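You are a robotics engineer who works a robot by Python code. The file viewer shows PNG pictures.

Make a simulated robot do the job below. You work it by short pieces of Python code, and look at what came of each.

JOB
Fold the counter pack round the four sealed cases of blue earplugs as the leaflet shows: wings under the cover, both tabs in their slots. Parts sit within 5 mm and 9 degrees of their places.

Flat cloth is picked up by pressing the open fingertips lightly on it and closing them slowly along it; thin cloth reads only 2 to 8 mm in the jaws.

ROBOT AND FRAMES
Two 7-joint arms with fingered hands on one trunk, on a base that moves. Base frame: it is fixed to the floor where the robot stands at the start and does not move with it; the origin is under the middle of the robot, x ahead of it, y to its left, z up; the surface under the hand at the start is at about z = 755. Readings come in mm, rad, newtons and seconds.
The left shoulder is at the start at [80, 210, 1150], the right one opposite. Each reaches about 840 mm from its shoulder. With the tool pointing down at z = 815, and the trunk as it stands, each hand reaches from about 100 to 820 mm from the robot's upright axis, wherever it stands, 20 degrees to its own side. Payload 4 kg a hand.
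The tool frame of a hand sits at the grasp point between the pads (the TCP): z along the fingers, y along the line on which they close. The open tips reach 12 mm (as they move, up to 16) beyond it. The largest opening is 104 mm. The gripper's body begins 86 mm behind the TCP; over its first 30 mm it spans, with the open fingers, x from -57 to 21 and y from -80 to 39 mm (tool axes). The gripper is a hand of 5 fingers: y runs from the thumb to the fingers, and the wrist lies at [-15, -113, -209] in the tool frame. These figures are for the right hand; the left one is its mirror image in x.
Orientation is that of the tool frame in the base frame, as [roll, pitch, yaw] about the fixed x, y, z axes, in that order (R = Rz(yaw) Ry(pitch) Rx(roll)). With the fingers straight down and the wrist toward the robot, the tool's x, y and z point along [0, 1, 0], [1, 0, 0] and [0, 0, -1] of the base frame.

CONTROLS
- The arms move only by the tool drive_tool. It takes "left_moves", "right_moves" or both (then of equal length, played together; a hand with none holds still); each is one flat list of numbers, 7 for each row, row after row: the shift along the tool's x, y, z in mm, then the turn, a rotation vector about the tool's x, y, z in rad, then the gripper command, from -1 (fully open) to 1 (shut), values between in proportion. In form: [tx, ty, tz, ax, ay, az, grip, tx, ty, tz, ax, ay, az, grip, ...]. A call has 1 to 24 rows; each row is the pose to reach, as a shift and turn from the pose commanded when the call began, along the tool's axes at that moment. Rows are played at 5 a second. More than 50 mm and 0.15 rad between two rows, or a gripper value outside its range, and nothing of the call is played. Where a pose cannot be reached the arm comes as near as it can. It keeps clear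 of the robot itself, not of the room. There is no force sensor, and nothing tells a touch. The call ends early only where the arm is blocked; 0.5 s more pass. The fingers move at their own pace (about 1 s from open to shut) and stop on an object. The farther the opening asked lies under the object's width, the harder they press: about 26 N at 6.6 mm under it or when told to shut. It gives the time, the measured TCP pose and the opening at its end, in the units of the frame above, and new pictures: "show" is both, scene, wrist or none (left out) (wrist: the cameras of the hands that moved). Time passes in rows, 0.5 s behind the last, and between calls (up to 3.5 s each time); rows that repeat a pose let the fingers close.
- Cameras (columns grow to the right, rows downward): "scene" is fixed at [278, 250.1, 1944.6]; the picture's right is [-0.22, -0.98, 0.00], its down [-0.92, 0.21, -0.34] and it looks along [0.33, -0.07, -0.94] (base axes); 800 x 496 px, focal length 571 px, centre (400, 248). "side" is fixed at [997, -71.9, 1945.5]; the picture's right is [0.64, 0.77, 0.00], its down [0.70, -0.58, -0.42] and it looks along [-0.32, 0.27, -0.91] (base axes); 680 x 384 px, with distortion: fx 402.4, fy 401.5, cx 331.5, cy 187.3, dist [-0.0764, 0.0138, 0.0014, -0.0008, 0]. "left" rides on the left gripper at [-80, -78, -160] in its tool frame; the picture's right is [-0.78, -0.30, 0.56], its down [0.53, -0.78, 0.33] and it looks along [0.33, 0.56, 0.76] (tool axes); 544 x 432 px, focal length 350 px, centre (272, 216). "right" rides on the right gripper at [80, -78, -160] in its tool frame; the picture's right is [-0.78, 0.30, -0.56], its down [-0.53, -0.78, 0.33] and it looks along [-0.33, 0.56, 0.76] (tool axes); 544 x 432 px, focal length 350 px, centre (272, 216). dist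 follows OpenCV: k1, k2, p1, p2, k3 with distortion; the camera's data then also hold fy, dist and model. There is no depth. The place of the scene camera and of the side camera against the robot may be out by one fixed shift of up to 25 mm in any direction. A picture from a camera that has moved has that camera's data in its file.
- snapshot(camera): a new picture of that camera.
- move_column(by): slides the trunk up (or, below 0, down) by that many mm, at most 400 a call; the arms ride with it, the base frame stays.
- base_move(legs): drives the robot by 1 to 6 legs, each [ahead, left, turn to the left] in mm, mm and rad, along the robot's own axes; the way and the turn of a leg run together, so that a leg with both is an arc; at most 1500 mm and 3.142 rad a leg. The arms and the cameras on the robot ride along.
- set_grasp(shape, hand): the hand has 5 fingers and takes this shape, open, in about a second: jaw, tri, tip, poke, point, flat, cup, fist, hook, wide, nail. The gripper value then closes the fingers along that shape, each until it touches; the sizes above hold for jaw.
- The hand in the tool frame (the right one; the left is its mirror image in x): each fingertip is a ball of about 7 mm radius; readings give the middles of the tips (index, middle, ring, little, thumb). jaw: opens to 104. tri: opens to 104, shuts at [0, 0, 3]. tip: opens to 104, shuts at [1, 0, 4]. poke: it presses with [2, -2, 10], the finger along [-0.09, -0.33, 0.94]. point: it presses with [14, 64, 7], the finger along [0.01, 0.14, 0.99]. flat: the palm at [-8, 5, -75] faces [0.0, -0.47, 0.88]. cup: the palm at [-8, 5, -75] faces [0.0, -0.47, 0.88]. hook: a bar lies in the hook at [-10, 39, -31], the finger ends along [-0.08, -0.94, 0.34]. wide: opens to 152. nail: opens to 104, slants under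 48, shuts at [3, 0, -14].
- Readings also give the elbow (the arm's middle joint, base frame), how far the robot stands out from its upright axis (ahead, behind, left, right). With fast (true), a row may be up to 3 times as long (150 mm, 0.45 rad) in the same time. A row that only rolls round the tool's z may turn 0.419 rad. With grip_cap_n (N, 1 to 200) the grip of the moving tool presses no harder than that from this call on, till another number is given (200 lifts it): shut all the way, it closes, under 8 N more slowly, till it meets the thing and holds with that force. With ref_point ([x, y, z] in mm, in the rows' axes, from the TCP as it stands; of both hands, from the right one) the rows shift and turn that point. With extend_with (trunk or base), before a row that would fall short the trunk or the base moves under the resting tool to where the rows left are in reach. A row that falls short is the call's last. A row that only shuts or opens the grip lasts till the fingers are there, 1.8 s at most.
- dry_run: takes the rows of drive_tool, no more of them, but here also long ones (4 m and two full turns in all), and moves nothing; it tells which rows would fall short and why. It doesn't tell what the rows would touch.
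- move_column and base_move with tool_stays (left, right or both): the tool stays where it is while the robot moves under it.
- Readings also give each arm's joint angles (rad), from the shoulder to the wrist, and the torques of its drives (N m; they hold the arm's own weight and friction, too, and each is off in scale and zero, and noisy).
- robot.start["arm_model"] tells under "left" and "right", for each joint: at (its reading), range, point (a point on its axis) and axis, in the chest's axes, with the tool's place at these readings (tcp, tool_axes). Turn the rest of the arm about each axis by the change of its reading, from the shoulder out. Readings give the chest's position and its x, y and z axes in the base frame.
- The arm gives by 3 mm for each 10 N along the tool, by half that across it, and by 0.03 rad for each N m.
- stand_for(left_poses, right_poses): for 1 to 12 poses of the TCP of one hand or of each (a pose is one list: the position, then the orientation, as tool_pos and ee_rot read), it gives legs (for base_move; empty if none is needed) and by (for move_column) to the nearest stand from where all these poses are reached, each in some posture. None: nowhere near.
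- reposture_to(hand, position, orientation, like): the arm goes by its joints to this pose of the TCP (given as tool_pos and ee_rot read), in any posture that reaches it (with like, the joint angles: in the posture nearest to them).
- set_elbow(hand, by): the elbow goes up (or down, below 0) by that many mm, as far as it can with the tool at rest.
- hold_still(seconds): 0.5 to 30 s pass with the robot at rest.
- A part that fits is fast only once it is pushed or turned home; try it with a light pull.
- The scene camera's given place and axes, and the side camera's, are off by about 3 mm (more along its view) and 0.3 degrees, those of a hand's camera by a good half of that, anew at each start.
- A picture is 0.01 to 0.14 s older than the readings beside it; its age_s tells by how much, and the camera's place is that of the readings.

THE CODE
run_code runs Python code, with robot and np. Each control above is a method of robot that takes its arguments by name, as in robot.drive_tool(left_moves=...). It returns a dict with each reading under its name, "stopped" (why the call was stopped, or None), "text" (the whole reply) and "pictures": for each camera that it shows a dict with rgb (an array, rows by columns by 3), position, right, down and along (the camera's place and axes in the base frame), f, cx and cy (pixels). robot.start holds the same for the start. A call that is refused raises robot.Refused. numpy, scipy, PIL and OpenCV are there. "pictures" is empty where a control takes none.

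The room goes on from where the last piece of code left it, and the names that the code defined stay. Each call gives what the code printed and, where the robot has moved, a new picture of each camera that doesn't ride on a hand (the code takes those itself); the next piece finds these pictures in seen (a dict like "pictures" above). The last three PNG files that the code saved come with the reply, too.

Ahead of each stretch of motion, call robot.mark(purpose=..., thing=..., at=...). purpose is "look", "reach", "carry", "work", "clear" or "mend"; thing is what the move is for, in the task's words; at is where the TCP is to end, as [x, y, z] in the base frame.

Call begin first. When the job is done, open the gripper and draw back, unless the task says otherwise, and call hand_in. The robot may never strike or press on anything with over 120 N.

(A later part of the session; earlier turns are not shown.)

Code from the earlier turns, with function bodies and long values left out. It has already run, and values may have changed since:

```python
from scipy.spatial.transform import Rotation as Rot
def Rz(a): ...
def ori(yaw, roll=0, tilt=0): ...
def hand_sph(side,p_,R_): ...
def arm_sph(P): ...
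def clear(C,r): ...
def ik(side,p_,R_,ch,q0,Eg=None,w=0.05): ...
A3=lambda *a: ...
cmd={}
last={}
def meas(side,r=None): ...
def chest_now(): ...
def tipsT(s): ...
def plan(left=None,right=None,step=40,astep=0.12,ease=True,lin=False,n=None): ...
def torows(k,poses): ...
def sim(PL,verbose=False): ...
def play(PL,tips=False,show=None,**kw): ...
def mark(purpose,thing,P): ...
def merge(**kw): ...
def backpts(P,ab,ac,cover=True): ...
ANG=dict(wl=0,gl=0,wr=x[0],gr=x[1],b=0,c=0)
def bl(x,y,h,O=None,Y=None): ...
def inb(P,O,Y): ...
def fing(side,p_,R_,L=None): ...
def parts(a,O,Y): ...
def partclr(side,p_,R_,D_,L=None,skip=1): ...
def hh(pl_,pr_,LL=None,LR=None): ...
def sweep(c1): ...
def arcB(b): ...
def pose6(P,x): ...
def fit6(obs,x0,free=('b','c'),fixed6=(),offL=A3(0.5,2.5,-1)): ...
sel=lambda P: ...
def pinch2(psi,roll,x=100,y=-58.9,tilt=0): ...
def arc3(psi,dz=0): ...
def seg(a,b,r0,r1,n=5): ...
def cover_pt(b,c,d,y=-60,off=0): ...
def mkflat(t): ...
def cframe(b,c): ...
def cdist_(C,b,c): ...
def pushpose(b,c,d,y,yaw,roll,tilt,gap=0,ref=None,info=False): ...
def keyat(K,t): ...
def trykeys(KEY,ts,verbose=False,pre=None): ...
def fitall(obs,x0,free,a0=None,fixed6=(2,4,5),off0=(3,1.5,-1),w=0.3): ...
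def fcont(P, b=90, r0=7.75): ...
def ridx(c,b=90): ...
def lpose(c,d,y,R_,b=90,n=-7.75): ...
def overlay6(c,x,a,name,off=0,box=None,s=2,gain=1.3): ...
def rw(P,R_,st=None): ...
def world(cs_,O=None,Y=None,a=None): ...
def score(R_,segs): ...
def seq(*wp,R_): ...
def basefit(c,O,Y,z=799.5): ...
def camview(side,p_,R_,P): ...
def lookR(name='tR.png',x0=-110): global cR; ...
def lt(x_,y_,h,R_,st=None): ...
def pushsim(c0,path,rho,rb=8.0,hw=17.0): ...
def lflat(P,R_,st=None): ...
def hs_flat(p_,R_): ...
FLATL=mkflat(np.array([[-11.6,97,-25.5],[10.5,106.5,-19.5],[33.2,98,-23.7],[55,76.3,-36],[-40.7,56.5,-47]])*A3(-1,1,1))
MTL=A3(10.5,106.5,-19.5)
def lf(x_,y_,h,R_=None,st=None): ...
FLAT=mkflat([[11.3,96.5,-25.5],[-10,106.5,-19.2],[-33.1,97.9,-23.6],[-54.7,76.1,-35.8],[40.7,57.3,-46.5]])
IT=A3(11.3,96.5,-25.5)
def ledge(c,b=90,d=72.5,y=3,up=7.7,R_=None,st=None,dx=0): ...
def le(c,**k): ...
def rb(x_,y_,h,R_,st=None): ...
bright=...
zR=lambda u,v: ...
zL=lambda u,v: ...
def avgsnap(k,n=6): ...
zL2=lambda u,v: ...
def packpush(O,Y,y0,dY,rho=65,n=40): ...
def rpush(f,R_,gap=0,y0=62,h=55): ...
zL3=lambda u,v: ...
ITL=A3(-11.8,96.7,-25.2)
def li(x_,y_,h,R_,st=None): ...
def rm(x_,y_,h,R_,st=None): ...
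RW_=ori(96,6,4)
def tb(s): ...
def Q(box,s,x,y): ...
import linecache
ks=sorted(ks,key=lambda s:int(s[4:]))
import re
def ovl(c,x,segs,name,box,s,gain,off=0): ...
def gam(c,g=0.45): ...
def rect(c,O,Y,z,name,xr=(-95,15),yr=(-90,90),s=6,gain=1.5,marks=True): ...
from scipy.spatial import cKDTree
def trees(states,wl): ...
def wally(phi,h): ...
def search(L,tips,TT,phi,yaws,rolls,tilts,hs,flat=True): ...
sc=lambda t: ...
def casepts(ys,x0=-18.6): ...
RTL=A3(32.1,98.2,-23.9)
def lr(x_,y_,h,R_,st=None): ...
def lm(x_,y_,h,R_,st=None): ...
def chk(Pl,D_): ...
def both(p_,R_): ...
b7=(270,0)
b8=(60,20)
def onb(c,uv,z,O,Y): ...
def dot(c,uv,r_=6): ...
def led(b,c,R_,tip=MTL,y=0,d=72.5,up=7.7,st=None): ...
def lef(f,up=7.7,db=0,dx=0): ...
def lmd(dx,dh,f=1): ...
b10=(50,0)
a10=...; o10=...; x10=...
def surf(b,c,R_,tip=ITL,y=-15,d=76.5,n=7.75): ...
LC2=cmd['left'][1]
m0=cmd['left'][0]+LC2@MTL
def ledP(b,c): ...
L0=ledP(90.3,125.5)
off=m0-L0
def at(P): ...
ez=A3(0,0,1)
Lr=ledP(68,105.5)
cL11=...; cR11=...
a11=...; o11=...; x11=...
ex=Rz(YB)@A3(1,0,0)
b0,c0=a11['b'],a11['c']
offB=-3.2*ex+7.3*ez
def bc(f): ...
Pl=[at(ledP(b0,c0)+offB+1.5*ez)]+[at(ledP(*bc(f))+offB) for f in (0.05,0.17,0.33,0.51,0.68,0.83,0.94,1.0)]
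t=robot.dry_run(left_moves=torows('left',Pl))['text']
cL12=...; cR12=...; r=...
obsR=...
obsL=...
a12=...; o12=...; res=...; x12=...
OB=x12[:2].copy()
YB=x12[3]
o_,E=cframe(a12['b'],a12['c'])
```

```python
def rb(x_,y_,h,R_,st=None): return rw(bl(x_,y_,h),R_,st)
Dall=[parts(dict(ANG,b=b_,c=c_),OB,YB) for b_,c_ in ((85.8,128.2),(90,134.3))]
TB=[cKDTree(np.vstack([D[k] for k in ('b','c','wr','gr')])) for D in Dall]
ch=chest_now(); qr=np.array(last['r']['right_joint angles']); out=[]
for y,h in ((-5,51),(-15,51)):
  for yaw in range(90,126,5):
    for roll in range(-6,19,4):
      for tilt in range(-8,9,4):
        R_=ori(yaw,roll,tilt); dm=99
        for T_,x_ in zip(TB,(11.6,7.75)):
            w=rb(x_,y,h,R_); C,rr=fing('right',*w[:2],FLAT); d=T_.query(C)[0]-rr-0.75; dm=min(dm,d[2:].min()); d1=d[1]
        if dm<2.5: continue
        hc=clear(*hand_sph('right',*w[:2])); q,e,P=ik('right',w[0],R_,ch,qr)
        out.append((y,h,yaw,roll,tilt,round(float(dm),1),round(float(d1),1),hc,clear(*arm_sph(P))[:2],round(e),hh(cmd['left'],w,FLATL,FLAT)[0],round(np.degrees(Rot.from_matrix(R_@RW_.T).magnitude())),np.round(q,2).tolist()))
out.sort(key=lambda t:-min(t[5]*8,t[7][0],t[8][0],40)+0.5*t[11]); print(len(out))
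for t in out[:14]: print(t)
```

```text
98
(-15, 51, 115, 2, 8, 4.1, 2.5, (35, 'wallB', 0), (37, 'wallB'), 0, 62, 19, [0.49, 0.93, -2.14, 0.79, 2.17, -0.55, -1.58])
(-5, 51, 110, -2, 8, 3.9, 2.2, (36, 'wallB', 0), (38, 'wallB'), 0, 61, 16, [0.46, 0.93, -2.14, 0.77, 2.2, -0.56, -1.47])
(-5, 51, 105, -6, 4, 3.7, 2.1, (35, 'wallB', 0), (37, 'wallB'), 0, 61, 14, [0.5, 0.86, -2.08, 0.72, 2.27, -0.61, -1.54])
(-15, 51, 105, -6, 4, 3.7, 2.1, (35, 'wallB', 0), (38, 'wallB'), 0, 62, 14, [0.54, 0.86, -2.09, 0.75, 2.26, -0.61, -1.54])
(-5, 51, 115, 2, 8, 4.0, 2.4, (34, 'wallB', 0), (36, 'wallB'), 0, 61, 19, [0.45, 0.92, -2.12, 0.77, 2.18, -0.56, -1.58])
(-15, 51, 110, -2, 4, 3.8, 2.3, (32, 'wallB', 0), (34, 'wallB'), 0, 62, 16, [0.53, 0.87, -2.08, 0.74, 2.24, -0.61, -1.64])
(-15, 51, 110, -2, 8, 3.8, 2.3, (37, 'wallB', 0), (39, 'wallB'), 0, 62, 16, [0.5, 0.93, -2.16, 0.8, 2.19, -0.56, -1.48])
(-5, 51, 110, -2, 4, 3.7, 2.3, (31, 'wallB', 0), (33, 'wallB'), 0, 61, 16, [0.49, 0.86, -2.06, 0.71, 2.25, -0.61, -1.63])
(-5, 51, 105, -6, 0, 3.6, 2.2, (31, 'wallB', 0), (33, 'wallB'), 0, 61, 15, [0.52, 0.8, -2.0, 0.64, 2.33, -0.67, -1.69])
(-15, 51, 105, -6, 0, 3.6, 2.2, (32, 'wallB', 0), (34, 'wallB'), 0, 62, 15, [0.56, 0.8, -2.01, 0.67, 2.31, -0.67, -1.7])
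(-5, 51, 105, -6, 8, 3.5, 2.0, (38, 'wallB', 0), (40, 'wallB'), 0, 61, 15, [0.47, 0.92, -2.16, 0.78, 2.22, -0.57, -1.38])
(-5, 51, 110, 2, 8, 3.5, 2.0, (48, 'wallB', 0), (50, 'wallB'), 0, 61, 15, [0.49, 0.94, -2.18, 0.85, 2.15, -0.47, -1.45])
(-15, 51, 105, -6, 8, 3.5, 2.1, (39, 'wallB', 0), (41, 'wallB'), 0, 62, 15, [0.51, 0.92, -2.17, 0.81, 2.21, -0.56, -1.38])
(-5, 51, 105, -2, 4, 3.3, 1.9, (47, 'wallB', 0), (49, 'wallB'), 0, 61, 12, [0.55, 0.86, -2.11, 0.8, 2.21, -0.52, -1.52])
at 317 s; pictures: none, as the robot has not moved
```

```python
RS2=ori(107,0,5)
wp=[rb(-42,-106,20,RW_,9),rb(-18,-113,45,ori(98,5,3),24),rb(17,-98,60,ori(101,4,3),26),rb(25,-52,58,ori(105,2,4),28),rb(20,-10,53,RS2,22),rb(15,1,51,RS2,9),rb(12,2,51,RS2,3)]
Pr=plan(right=wp)['right']; D_=parts(ANG,OB,YB); D_.pop('base'); D_.pop('cases'); z=[]
for w in Pr:
    pc=partclr('right',w[0],w[1],D_,FLAT,0); z.append((min([v[0] for v in pc.values()]+[15]),clear(*hand_sph('right',*w[:2]))[0],hh(cmd['left'],w,FLATL,FLAT)[0]))
    print(np.round(inb(w[0]+w[1]@IT,OB,YB)),pc,z[-1])
sim({'right':Pr}); t=robot.dry_run(right_moves=torows('right',Pr))['text']; print(t[:200]); Z=np.array(z)
if t.startswith('every') and Z[:-3,0].min()>=4 and Z[:,1:].min()>25:
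    mark('reach','back panel of the counter pack',Pr[-1][0])
    r=play({'right':Pr}); print(tb('left'),tb('right'))
    cL13=avgsnap('left'); cR13=avgsnap('right')
    overlay6(gam(cL13,0.6),x12,a12,'L13o.png',o12,(50,0,330,240),4.2,1.2); overlay6(gam(cR13,0.6),x12,a12,'R13o.png',0,(150,0,480,230),3.5,1.2)
```

```text
[ -44. -102.] {'wr': (6, 14), 'gr': (13, 14), 'b': (11, 28)} (6, 52, 83)
[ -40. -107.] {'wr': (11, 14)} (11, 52, 89)
[ -23. -113.] {'wr': (14, 14)} (14, 38, 102)
[  -1. -107.] {} (15, 31, 112)
[ 19. -95.] {} (15, 36, 116)
[ 25. -63.] {'b': (14, 0), 'c': (14, 0)} (14, 50, 99)
[ 23. -34.] {'b': (9, 54), 'c': (9, 54)} (9, 40, 83)
[ 20. -12.] {'b': (6, 54), 'c': (6, 54)} (6, 36, 74)
[17. -1.] {'b': (5, 54), 'c': (5, 54)} (5, 38, 68)
[14.  2.] {'b': (3, 0), 'c': (5, 54)} (3, 41, 65)
[12.  2.] {'b': (1, 0), 'c': (5, 2)} (1, 43, 63)
sim right 11 rows arm (25, 'C', 12, 4) hand (31, 'C', 0, 3) err 0.0 elbow [ 930.4   75.1 1263. ] [0.52, 0.87, -2.07, 0.78, 2.14, -0.53, -1.51]
every row is in reach
right fingertips at the last pose, as now bent (base frame): [[779.0, 682.0, 850.0], [793.0, 702.0, 845.0], [816.0, 708.0, 849.0], [846.0, 702.0, 863.0], [775.0, 635.0, 876.0]]
["right joints allow a turn about the tool's z of: [0.698, -0.698]"]
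t 319.6 chest [ 529.3  247.5 1449.6] hd 28.2
right [973.2 358.2 833.8] dev [-1.9  0.7 -0.2] [ 0.3  0.  -0.3] gap 96.1 elbow [ 932.6   72.4 1262.8] clr (47, 'wallB', 13) (45, 'wallB', 0) q [0.53, 0.87, -2.09, 0.81, 2.15, -0.51, -1.51]
[[-84.5, -14.0, 34.0], [-65.0, 1.0, 29.7], [-59.9, 24.1, 33.7], [-67.1, 53.7, 47.6], [-132.8, -19.6, 59.6]] [[11.3, 2.7, 49.6], [27.8, 20.4, 44.8], [51.4, 20.0, 49.3], [79.1, 8.6, 63.3], [-3.3, -42.7, 75.4]]
at 320 s; pictures: scene, side, L13o.png, R13o.png
```

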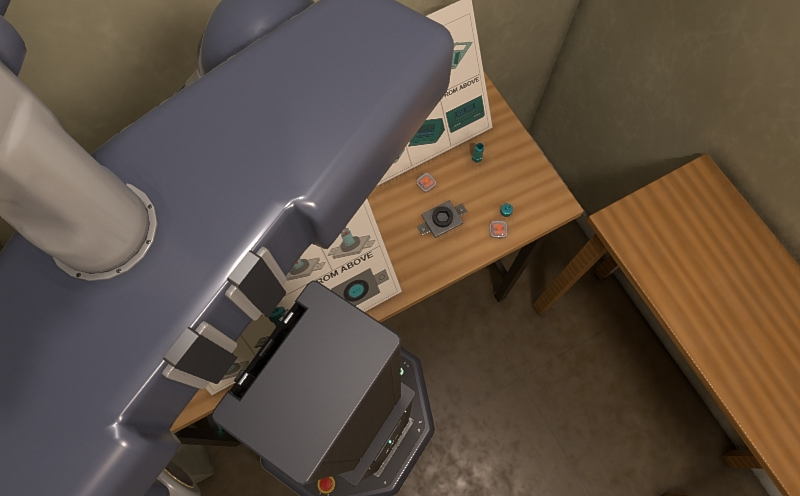

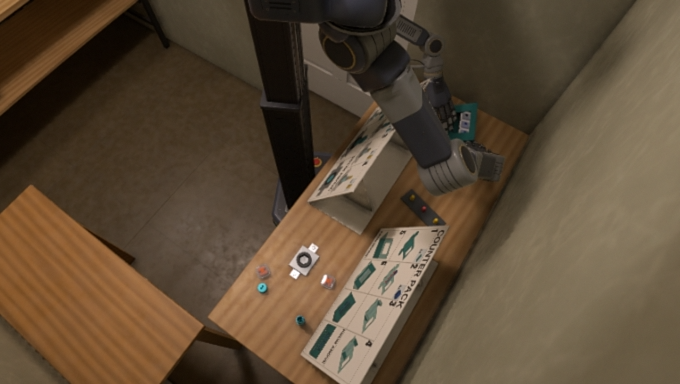

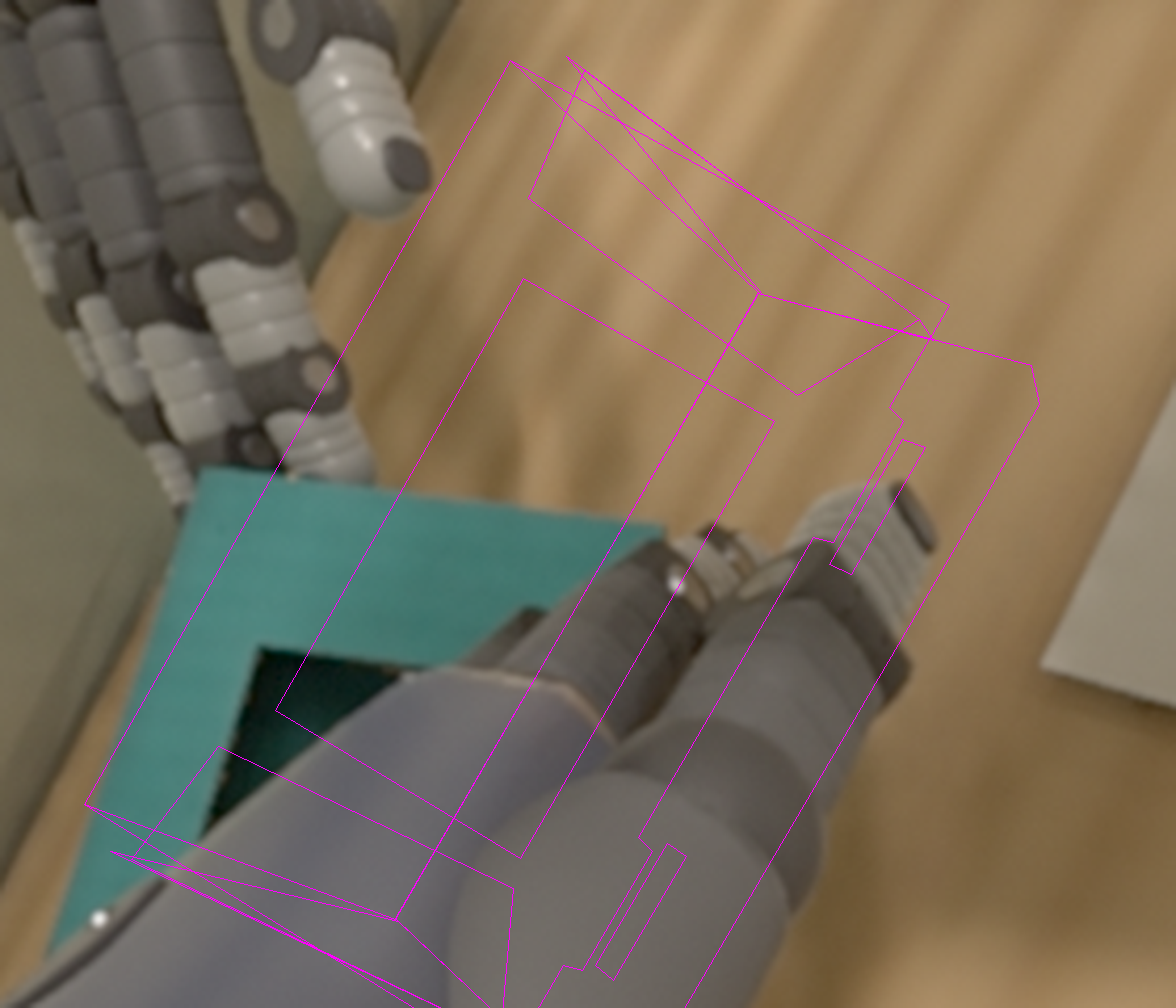

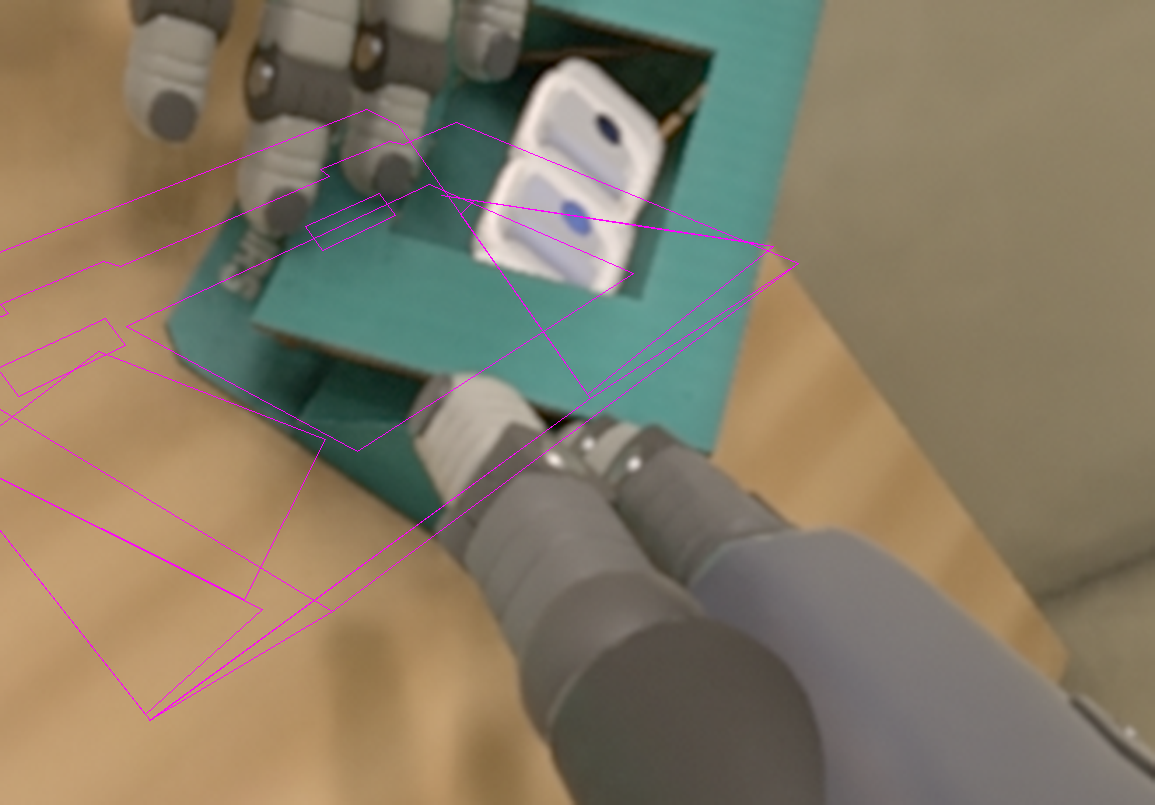

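```python
bright(gam(cL13,0.6),'L13.png',None,2,1.2); bright(gam(cR13,0.6),'R13.png',(150,0,450,200),4,1.2)
b13=(150,0)
obsR=[('R',cR13,k,Q(b13,3.5,*v)) for k,v in dict(tR=(713,453),cR=(251,321),wnR=(641,300),wnL=(716,51),wfR=(391,231),bFR1=(165,328),bFR2=(178,360)).items()]
obsL=[('L',cL13,k,Q(b10,4.2,*v)) for k,v in dict(tR=(203,467),wnR=(257,646),cR=(668,528)).items()]
x13,a13,o13,res=fitall(obsL+obsR,[950,530,800,15,0,0],['b','c'],a0=dict(ANG,b=82,c=124),off0=(2.3,3,-1),w=0.7); print(x13,a13,o13,res)
overlay6(gam(cR13,0.6),x13,a13,'R13o.png',0,(150,0,450,200),4,1.2)
```

```text
[916.4 528.5 800.   20.7   0.    0. ] {'wl': 85.0, 'gl': 74, 'wr': 84.4, 'gr': 71, 'b': 85.4, 'c': 122.6} [2.6 2.5 1.2] [1.5 1.1 0.3 0.7 1.  1.9 0.4 1.6 2.  0.8]
at 320 s; pictures: L13.png, R13.png, R13o.png
```

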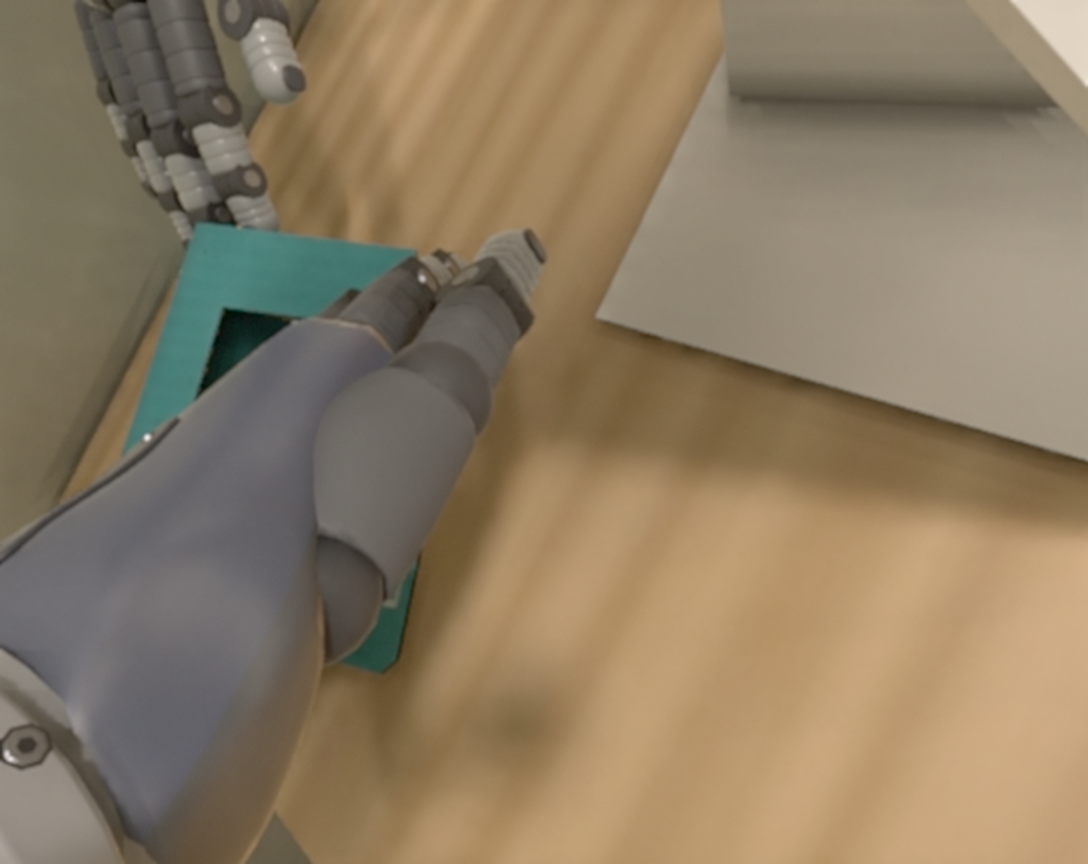

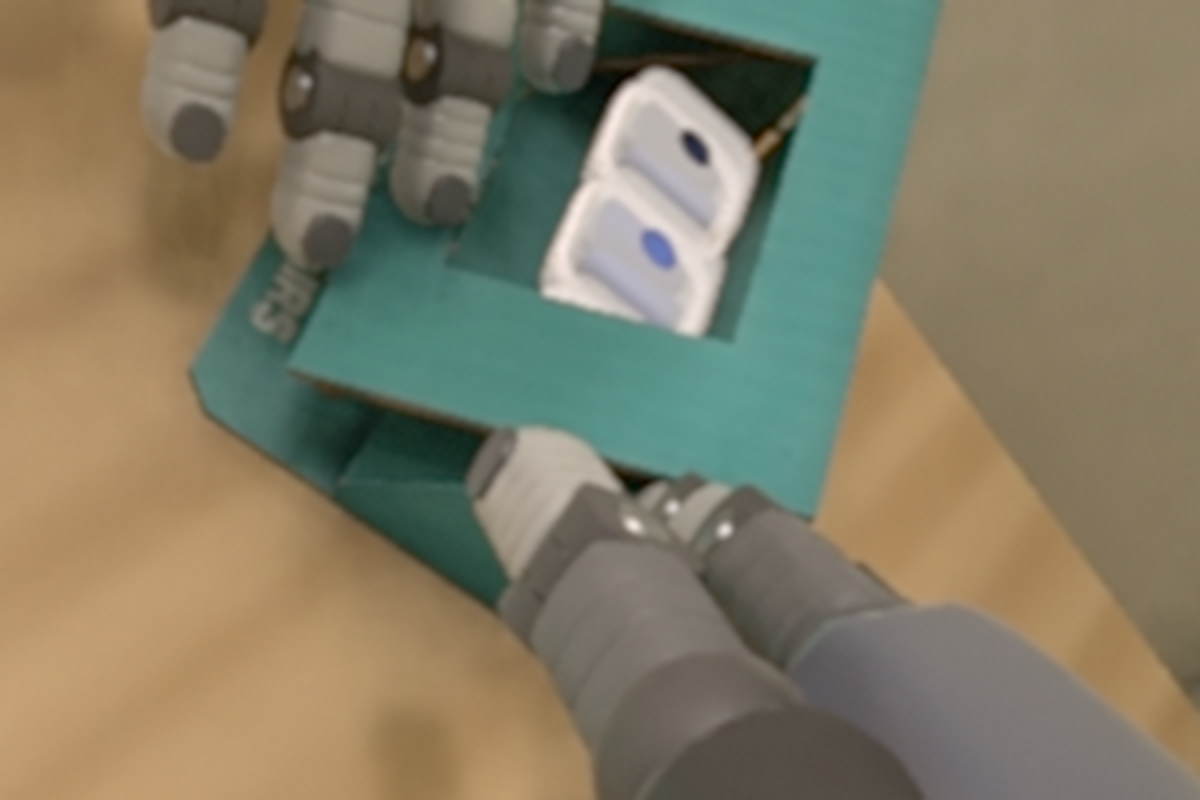

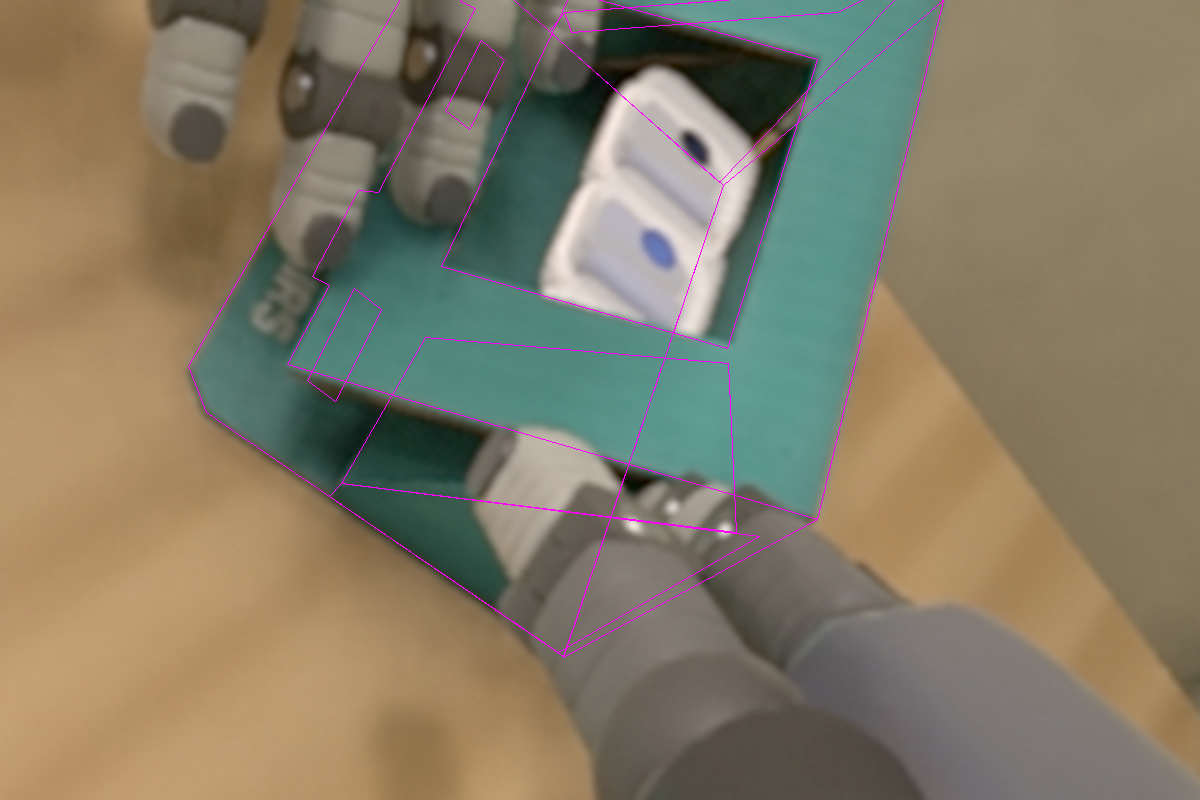

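```python
OB=x13[:2].copy(); YB=x13[3]; ANG.update(a13); print(tb('left')); print(tb('right'))
D_=parts(ANG,OB,YB)
print('L',partclr('left',*meas('left'),D_,FLATL,0)); print('R',partclr('right',*meas('right'),D_,FLAT,0))
o_,E=cframe(ANG['b'],ANG['c'])
for t_ in tipsT('left')[1:4]: print(E.T@(t_-o_))
rect(cR13,OB,YB,816.5,'rc13.png',xr=(-55,15),yr=(-40,80),s=9,gain=1.0)
# first known place of the blank
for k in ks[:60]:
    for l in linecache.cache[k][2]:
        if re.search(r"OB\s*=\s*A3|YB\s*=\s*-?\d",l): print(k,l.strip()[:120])
# push model
def pushsim(O,Y,xc,dist,rho=55,n=40,xg=-22):
    X=O+Rz(Y)[:2,:2]@A3(xg,0); out=[]
    for i in range(n+1):
        out.append((X-Rz(Y)[:2,:2]@A3(xg,0),Y)); ds=dist/n
        X=X+Rz(Y)[:2,:2]@A3(0,-ds); Y-=np.degrees(ds*(xc-xg)/rho**2)
    return out
for xc in (-10,-6): print(xc,pushsim(OB,YB,xc,78)[-1])
```

```text
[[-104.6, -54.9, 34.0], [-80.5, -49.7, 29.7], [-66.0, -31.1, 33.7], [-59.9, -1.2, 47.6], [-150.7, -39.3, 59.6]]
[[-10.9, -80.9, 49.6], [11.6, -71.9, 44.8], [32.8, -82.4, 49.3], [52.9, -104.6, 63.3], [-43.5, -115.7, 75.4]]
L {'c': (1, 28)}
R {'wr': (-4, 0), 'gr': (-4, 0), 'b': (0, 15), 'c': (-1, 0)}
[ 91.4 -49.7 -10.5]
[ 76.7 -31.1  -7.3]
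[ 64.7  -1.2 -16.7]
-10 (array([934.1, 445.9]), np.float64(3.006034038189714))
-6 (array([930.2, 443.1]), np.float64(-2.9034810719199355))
at 320 s; pictures: rc13.png
```

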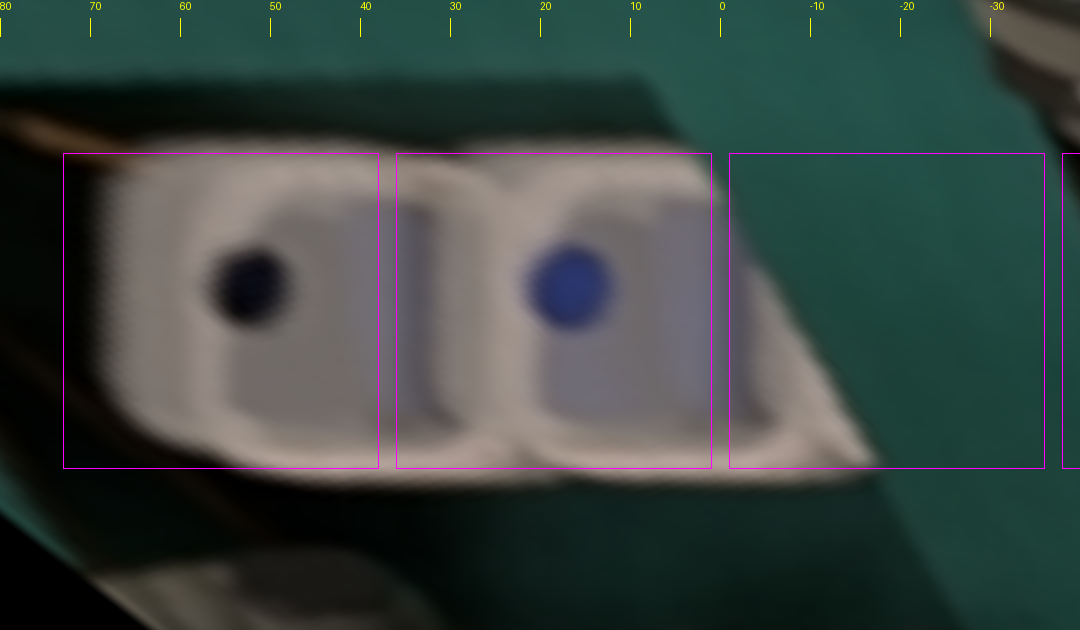

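```python
def stick(O,Y,pc,P1,rho,n=60,xg=-20):
    X=O+Rz(Y)[:2,:2]@A3(xg,0); P=O+Rz(Y)[:2,:2]@A3(*pc); v=(A3(*P1)-P)/n; out=[]
    for i in range(n):
        r_=P-X; w=(r_[0]*v[1]-r_[1]*v[0])/(rho**2+r_@r_); vc=v-w*A3(-r_[1],r_[0]); X=X+vc; Y+=np.degrees(w); P=P+v
        f=Rz(-Y)[:2,:2]@vc; out.append((X-Rz(Y)[:2,:2]@A3(xg,0),Y,f[0]/-f[1]))
    return out
for P1 in ((925,530),(932,532)):
    for rho in (50,65,83): o_=stick(OB,YB,(-9,84),P1,rho); print(P1,rho,np.round(o_[-1][0]),round(o_[-1][1],1),round(o_[0][2],2),round(o_[-1][2],2))
for P in (bl(-30,103,35),bl(-9,92,28),bl(-9,84,28),A3(902,567,828),A3(928,531,828),bl(-80,70,85),bl(-75,20,92)):
    o_=[]
    for yaw in range(-32,20,3):
        for roll in range(-18,4,3):
            R_=ori(yaw,roll,-6); bb=both(P-R_@ITL,R_); o_.append((min(bb),yaw,roll,bb))
    o_.sort(reverse=True); print(np.round(P),o_[:6])
```

```text
(925, 530) 50 [934. 446.] 0.3 -0.04 0.08
(925, 530) 65 [940. 447.] 4.3 0.0 0.13
(925, 530) 83 [946. 448.] 8.1 0.04 0.17
(932, 532) 50 [934. 447.] -4.6 -0.01 0.16
(932, 532) 65 [941. 448.] 0.2 0.03 0.22
(932, 532) 83 [948. 449.] 5.0 0.08 0.26
[852. 614. 835.] [(40, 16, 3, [41, 40]), (37, 13, 0, [43, 37]), (37, 10, -6, [38, 37]), (35, 13, 3, [51, 35]), (35, 13, -3, [35, 40]), (35, 10, -3, [45, 35])]
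[875. 611. 828.] [(38, 13, 3, [43, 38]), (38, 10, -3, [38, 38]), (36, 13, 0, [36, 40]), (35, 10, 0, [45, 35]), (35, 7, -6, [41, 35]), (35, 4, -12, [37, 35])]
[878. 604. 828.] [(41, 10, 3, [45, 41]), (40, 7, -3, [40, 40]), (38, 10, 0, [38, 43]), (38, 7, 0, [48, 38]), (38, 4, -6, [43, 38]), (38, 1, -12, [39, 38])]
[902. 567. 828.] [(49, -14, -15, [49, 50]), (47, -17, -18, [54, 47]), (45, -8, -6, [47, 45]), (44, -5, -3, [44, 47]), (44, -11, -12, [44, 52]), (43, -11, -9, [51, 43])]
[928. 531. 828.] [(49, -23, -15, [49, 51]), (48, -26, -18, [55, 48]), (46, -17, -6, [46, 46]), (44, -20, -9, [50, 44]), (44, -20, -12, [44, 53]), (44, -23, -18, [44, 60])]
[817. 566. 885.] [(74, 7, 3, [75, 74]), (72, 4, 0, [77, 72]), (72, 4, -3, [72, 74]), (71, 1, -6, [74, 71]), (71, -2, -12, [71, 72]), (70, -5, -15, [74, 70])]
[839. 521. 892.] [(74, -17, -12, [74, 75]), (73, -20, -15, [77, 73]), (73, -20, -18, [73, 82]), (72, -8, 0, [72, 72]), (72, -14, -9, [72, 77]), (70, -5, 3, [70, 74])]
at 320 s; pictures: none, as the robot has not moved
```

```python
def stickpath(O,Y,pc,Ps,rho):
    for P1 in Ps: o_=stick(O,Y,pc,P1,rho); O,Y=o_[-1][:2]; fr=(o_[0][2],o_[-1][2])
    return np.round(O),round(Y,1)
for Ps in (((912,576),(918,528)),((912,580),(920,555),(918,525)),((915,582),(926,555),(924,526))):
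    print(Ps,[stickpath(OB,YB,(-9,84),Ps,rho) for rho in (50,65,83)],round(stick(OB,YB,(-9,84),Ps[0],65)[-1][2],2))
sv=(OB.copy(),YB)
for O_,Y_ in ((A3(932,444),0),(A3(938,446),4)):
    OB,YB=O_,Y_; Dall=[parts(dict(ANG,b=b_,c=c_),OB,YB) for b_,c_ in ((78,117),(90,134.3))]
    TB=[cKDTree(np.vstack([D[k] for k in ('b','c','wr','gr')])) for D in Dall]; out=[]
    for y,h in ((0,52),(0,56)):
      for yaw in range(95,131,5):
        for roll in range(-6,23,4):
          for tilt in range(-4,17,4):
            R_=ori(yaw,roll,tilt); dm=99; hc=(99,)
            for T_,b_ in zip(TB,(78,90)):
                x_=h/np.tan(np.radians(b_))+7.75/np.sin(np.radians(b_)); w=rb(x_,y,h,R_); C,rr=fing('right',*w[:2],FLAT); d=T_.query(C)[0]-rr-0.75; dm=min(dm,d[2:].min()); hc=min(hc,clear(*hand_sph('right',*w[:2])))
            if dm>=2: out.append((y,h,yaw,roll,tilt,round(float(dm),1),hc))
    out.sort(key=lambda t:-min(t[5]*8,t[6][0],40)); print(O_,Y_,out[:6])
OB,YB=sv
```

```text
((912, 576), (918, 528)) [(array([928., 444.]), np.float64(0.7)), (array([935., 445.]), np.float64(5.2)), (array([940., 447.]), np.float64(9.3))] 0.29
((912, 580), (920, 555), (918, 525)) [(array([926., 441.]), np.float64(-0.9)), (array([933., 442.]), np.float64(4.2)), (array([940., 443.]), np.float64(8.8))] 0.36
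((915, 582), (926, 555), (924, 526)) [(array([924., 442.]), np.float64(-5.9)), (array([933., 442.]), np.float64(0.2)), (array([941., 443.]), np.float64(5.8))] 0.48
[932. 444.] 0 [(0, 56, 125, 10, 16, 3.3, (27, 'wallB', 0)), (0, 56, 130, 18, 16, 3.3, (35, 'wallB', 0)), (0, 56, 130, 14, 16, 3.6, (26, 'wallB', 0)), (0, 56, 130, 18, 12, 3.5, (25, 'wallB', 0)), (0, 56, 120, 6, 16, 3.1, (27, 'wallB', 0)), (0, 56, 125, 14, 12, 3.1, (28, 'wallB', 0))]
[938. 446.] 4 [(0, 56, 130, 18, 16, 2.8, (29, 'wallB', 0)), (0, 56, 125, 10, 16, 2.8, (21, 'wallB', 0)), (0, 56, 125, 14, 12, 2.6, (22, 'wallB', 0)), (0, 56, 120, 6, 16, 2.5, (21, 'wallB', 0)), (0, 56, 130, 14, 16, 3.1, (20, 'wallB', 0)), (0, 56, 125, 14, 16, 2.4, (31, 'wallB', 0))]
at 320 s; pictures: none, as the robot has not moved
```

```python
sv=(OB.copy(),YB); ch=chest_now(); qr=np.array(last['r']['right_joint angles']); MT=A3(-10,106.5,-19.2)
print([ (j['range']) for j in robot.start['arm_model']['right']['joints']] if 'joints' in robot.start['arm_model']['right'] else robot.start['arm_model']['right'].keys())
for O_,Y_ in ((A3(935,444),3),):
    OB,YB=O_,Y_; Dall=[parts(dict(ANG,b=b_,c=c_),OB,YB) for b_,c_ in ((76,115),(90,134.3))]
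    TB=[cKDTree(np.vstack([D[k] for k in ('b','c','wr','gr')])) for D in Dall]; out=[]
    for nm,tip,i0 in (('idx',IT,0),('mid',MT,14)):
     for y,h in ((0,52),(0,56)):
      for yaw in range(90,141,7):
        for roll in range(-12,25,6):
          for tilt in range(4,45,8):
            R_=ori(yaw,roll,tilt); dm=99; hc=(99,)
            for T_,b_ in zip(TB,(76,90)):
                x_=h/np.tan(np.radians(b_))+7.75/np.sin(np.radians(b_)); p_=bl(x_,y,h)-R_@tip; C,rr=fing('right',p_,R_,FLAT); d=T_.query(C)[0]-rr-0.75; dm=min(dm,np.delete(d,[i0,i0+1]).min()); hc=min(hc,clear(*hand_sph('right',p_,R_)))
            if dm>=2 and hc[0]>20:
                q,e,P=ik('right',p_,R_,ch,qr)
                out.append((nm,h,yaw,roll,tilt,round(float(dm),1),hc,clear(*arm_sph(P))[:2],round(e),round(np.degrees(Rot.from_matrix(R_@RS2.T).magnitude())),np.round(q,2).tolist()))
    out.sort(key=lambda t:-min(t[5]*10,t[6][0],t[7][0],40)+0.3*t[9])
    for t in out[:16]: print(t)
OB,YB=sv
```

```text
dict_keys(['at', 'range', 'point', 'axis', 'slides', 'tcp', 'tool_axes'])
('idx', 56, 139, 0, 36, 3.8, (39, 'wallB', 0), (55, 'wallB'), 0, 44, [-0.0, 1.16, -2.31, 0.69, 1.91, -0.79, -1.23])
('idx', 56, 139, -12, 44, 3.9, (39, 'wallB', 0), (55, 'wallB'), 0, 48, [-0.22, 1.1, -2.27, 0.37, 1.99, -1.08, -1.17])
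('idx', 56, 139, 12, 28, 3.7, (37, 'wallB', 0), (53, 'wallB'), 0, 44, [0.18, 1.15, -2.3, 0.85, 1.87, -0.54, -1.4])
('idx', 56, 132, 0, 36, 3.5, (42, 'wallB', 0), (58, 'wallB'), 0, 40, [0.02, 1.18, -2.34, 0.74, 1.91, -0.76, -1.08])
('mid', 56, 104, -12, 36, 3.3, (43, 'wallB', 0), (59, 'wallB'), 0, 34, [0.11, 1.23, -2.39, 0.89, 2.06, -0.8, -0.55])
('idx', 56, 132, -12, 44, 3.8, (36, 'wallB', 0), (52, 'wallB'), 0, 45, [-0.18, 1.11, -2.28, 0.41, 2.0, -1.07, -1.05])
('idx', 56, 118, -6, 36, 3.2, (33, 'wallB', 0), (49, 'wallB'), 0, 33, [0.03, 1.16, -2.33, 0.71, 1.99, -0.83, -0.86])
('mid', 56, 111, -12, 36, 3.2, (37, 'wallB', 0), (53, 'wallB'), 0, 33, [0.09, 1.21, -2.36, 0.83, 2.04, -0.85, -0.69])
('mid', 56, 111, -12, 44, 3.4, (51, 'wallB', 0), (67, 'wallB'), 0, 40, [-0.03, 1.22, -2.37, 0.76, 2.02, -0.97, -0.57])
('mid', 56, 104, -12, 44, 3.4, (53, 'wallB', 0), (69, 'wallB'), 0, 41, [-0.01, 1.23, -2.39, 0.8, 2.04, -0.94, -0.46])
('idx', 56, 125, -12, 44, 3.6, (34, 'wallB', 0), (50, 'wallB'), 0, 42, [-0.15, 1.12, -2.29, 0.46, 2.01, -1.06, -0.93])
('idx', 56, 139, -6, 44, 3.6, (54, 'wallB', 0), (70, 'wallB'), 0, 49, [-0.15, 1.16, -2.33, 0.57, 1.91, -0.95, -1.09])
('idx', 56, 132, 6, 28, 3.5, (32, 'wallB', 0), (48, 'wallB'), 0, 36, [0.16, 1.15, -2.31, 0.82, 1.92, -0.61, -1.25])
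('mid', 56, 104, -12, 28, 2.9, (34, 'wallB', 0), (50, 'wallB'), 0, 26, [0.23, 1.19, -2.38, 0.93, 2.1, -0.69, -0.7])
('idx', 56, 118, -12, 44, 3.3, (33, 'wallB', 0), (49, 'wallB'), 0, 41, [-0.11, 1.13, -2.3, 0.51, 2.02, -1.04, -0.81])
('idx', 56, 118, 0, 28, 2.8, (33, 'wallB', 0), (50, 'wallB'), 0, 25, [0.17, 1.16, -2.35, 0.84, 1.97, -0.63, -0.97])
at 320 s; pictures: none, as the robot has not moved
```

```python
RS3=ori(128,2,30); LP0=ori(3,-8,-6)
r0=cmd['left'][0]+LC2@RTL; rx,ry=inb(r0,OB,YB); print(rx,ry,r0[2])
wl=[lr(rx,ry,58,LC2,16),lr(rx-1,ry+2,76,ori(-33,-1,2),14),lr(rx-16,ry+22,82,ori(-27,-4,0),22),li(-104,25,66,ori(-15,-7,-3),34),li(-88,72,45,ori(-3,-8,-5),32),li(-58,94,31,ori(3,-7,-6),26),li(-22,96,28,ori(4,-7,-6),20),li(-10,92,28,LP0,8)]
Pl=plan(left=wl)['left']
i0=cmd['right'][0]+RS2@IT; ey=Rz(YB)@A3(0,1,0)
wr_=[rw(i0-14*ey+A3(2,0,2),RS2,7),rw(i0-26*ey+A3(8,0,24),ori(112,1,12),16),rw(A3(966,424,892),RS3,16)]
Pr=plan(right=wr_)['right']; PL=merge(left=(0,Pl),right=(1,Pr))
Dr=parts(dict(ANG,b=68.5,c=107.5,wl=87,wr=87),OB,YB); Dr.pop('base'); z=[]
for l,q in zip(PL['left'],PL['right']):
    pl_=partclr('left',l[0],l[1],Dr,FLATL,0); pr_=partclr('right',q[0],q[1],Dr,FLAT,0)
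    z.append((min([v[0] for v in pl_.values()]+[15]),min([v[0] for v in pr_.values()]+[15]),hh(l,q,FLATL,FLAT)[0],clear(*hs_flat(*l[:2]))[0],clear(*hand_sph('right',*q[:2]))[0]))
    print(np.round(np.r_[inb(l[0]+l[1]@ITL,OB,YB),(l[0]+l[1]@ITL)[2]-800]),pl_,pr_,z[-1][2:])
sim(PL); t=robot.dry_run(**{k+'_moves':torows(k,v) for k,v in PL.items()})['text']; print(t[:130])
```

```text
-65.89930999377475 -31.88918224991345 833.1909780707448
[-103.  -56.   45.] {'c': (-7, 44)} {'wr': (-2, 0), 'gr': (-2, 0), 'b': (-1, 14), 'c': (6, 15)} (61, 51, 43)
[-103.  -55.   57.] {'c': (-2, 42)} {'wr': (3, 0), 'gr': (3, 0), 'b': (0, 14), 'c': (8, 15)} (64, 56, 41)
[-103.  -55.   73.] {'c': (0, 28)} {'wr': (8, 0), 'gr': (9, 0), 'b': (4, 14), 'c': (11, 14)} (69, 62, 38)
[-111.  -47.   79.] {'c': (10, 28)} {'wr': (14, 14), 'b': (11, 14), 'c': (14, 14)} (87, 55, 34)
[-115.  -19.   79.] {} {} (117, 61, 28)
[-105.   21.   67.] {'c': (4, 28)} {} (152, 76, 23)
[-97.  54.  55.] {'c': (11, 14)} {} (179, 74, 20)
[-82.  78.  41.] {} {} (197, 63, 20)
[-56.  95.  31.] {} {} (205, 44, 21)
[-34.  97.  29.] {'wl': (14, 0), 'gl': (14, 0)} {} (202, 35, 23)
[-20.  96.  28.] {'wl': (13, 0), 'gl': (14, 1)} {} (194, 31, 23)
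[-13.  94.  28.] {'wl': (11, 0), 'gl': (14, 1), 'c': (12, 55)} {} (190, 30, 23)
[-10.  92.  28.] {'wl': (9, 0), 'gl': (12, 2), 'c': (11, 56)} {} (187, 31, 23)
sim left 13 rows arm (52, 'wallL', 13, 11) hand (30, 'wallL', 7, 11) err 0.0 elbow [ 444.7  448.5 1154.7] [-0.25, -0.13, 0.37, 1.05, 1.02, -0.36, -1.45]
sim right 13 rows arm (22, 'wallB', 13, 6) hand (20, 'wallB', 0, 6) err 0.0 elbow [ 980.9  165.5 1374. ] [0.21, 1.27, -2.35, 0.91, 1.97, -0.7, -1.15]
every row is in reach
left fingertips at the last pose, as now bent (base frame): [[677.0, 823.0, 828.0], [679.0, 849.0, 828.0], [
at 320 s; pictures: scene, side
```

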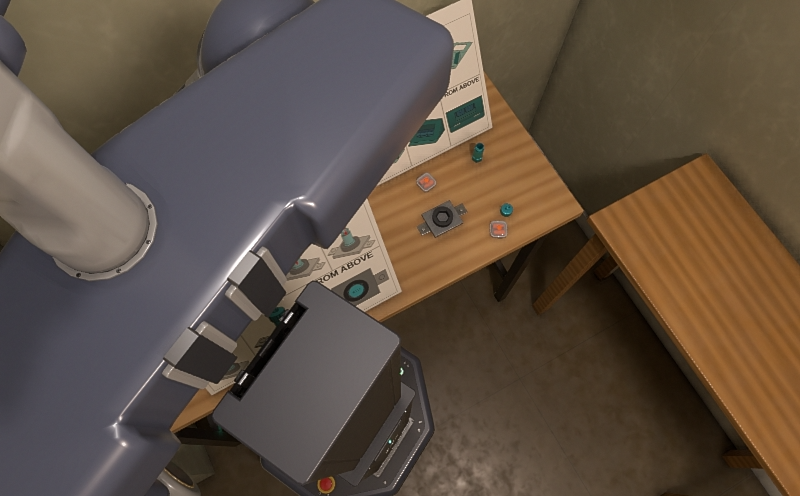

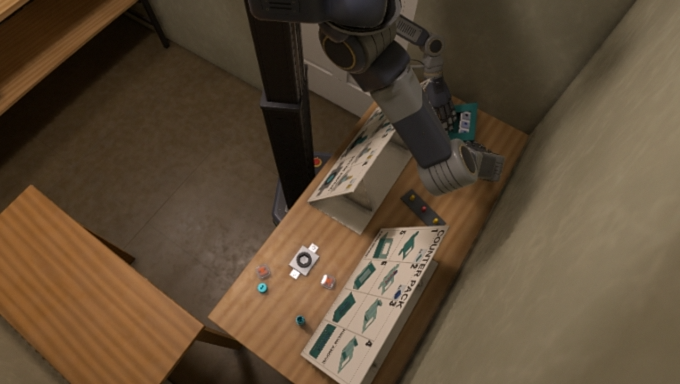

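```python
wl=[lr(rx,ry,58,LC2,14),lr(rx-1,ry+2,76,ori(-33,-1,2),14),lr(rx-16,ry+22,84,ori(-27,-4,0),22),li(-113,25,70,ori(-15,-7,-3),34),li(-94,72,47,ori(-3,-8,-5),30)]
Pl=plan(left=wl)['left']
wr_=[rw(i0-18*ey+A3(2,0,2),RS2,12),rw(i0-28*ey+A3(2,0,24),ori(112,2,14),16),rw(A3(948,424,894),RS3,14)]
Pr=plan(right=wr_,ease=False)['right']; PL=merge(left=(0,Pl),right=(0,Pr)); z=[]
for l,q in zip(PL['left'],PL['right']):
    pl_=partclr('left',l[0],l[1],Dr,FLATL,0); pr_=partclr('right',q[0],q[1],Dr,FLAT,0)
    z.append((min([v[0] for v in pl_.values()]+[15]),min([v[0] for v in pr_.values()]+[15]),hh(l,q,FLATL,FLAT)[0],clear(*hs_flat(*l[:2]))[0],clear(*hand_sph('right',*q[:2]))[0]))
print(z); Z=np.array(z)
sim(PL); t=robot.dry_run(**{k+'_moves':torows(k,v) for k,v in PL.items()})['text']; print(t[:30])
if t.startswith('every') and Z[:,2:].min()>=28 and Z[4:,:2].min()>=7:
    mark('mend','counter pack',Pl[-1][0])
    r=play(PL); print(tb('left'),tb('right'))
    cL14=avgsnap('left',4); cR14=avgsnap('right',4); a14=dict(a13,b=68.5,c=107.5,wl=87,wr=87)
    overlay6(gam(cL14,0.6),x13,a14,'L14o.png',o13,None,2,1.2); overlay6(gam(cR14,0.6),x13,a14,'R14o.png',0,None,2,1.2)
```

```text
[(-6, 5, 69, 50, 38), (-2, 13, 74, 56, 34), (1, 15, 78, 62, 33), (15, 15, 98, 52, 34), (15, 15, 130, 67, 35), (15, 15, 161, 78, 36), (14, 15, 179, 76, 37), (15, 15, 190, 70, 39), (15, 15, 188, 70, 41)]
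sim left 9 rows arm (76, 'wallL', 13, 0) hand (50, 'K', 8, 0) err 0.0 elbow [ 370.8  434.  1180. ] [-0.27, -0.39, 0.32, 1.29, 1.12, -0.41, -1.51]
sim right 9 rows arm (34, 'wallB', 13, 2) hand (33, 'wallB', 0, 2) err 0.0 elbow [ 982.3  170.4 1384.5] [0.2, 1.3, -2.4, 0.99, 1.96, -0.65, -1.07]
every row is in reach
left fin
["left joints allow a turn about the tool's z of: [2.443, -0.698]", "right joints allow a turn about the tool's z of: [0.175, -0.873]"]
t 322.4 chest [ 529.1  248.8 1450.4] hd 28.2
left [708.9 583.8 816.2] dev [-0.7  1.1  0.9] [-0.1  0.3 -0.2] gap 96.0 elbow [ 369.3  432.5 1178.3] clr (76, 'wallL', 13) (69, 'wallL', 7) q [-0.29, -0.4, 0.33, 1.29, 1.12, -0.4, -1.51]
right [1014.8  356.2  920.8] dev [-2.   0.5  0.3] [ 0.2  0.1 -0. ] gap 96.1 elbow [ 977.3  134.1 1355.1] clr (46, 'wallB', 13) (43, 'wallB', 0) q [0.3, 1.2, -2.18, 1.0, 1.66, -0.77, -1.01]
[[-94.5, 73.1, 45.4], [-76.4, 90.4, 45.6], [-75.8, 112.1, 53.2], [-87.8, 141.0, 65.6], [-145.6, 60.5, 61.5]] [[-8.1, -108.4, 93.3], [10.7, -95.7, 85.0], [33.0, -93.5, 93.7], [56.9, -99.1, 115.8], [-30.8, -139.6, 131.4]]
at 322 s; pictures: scene, side, L14o.png, R14o.png
```

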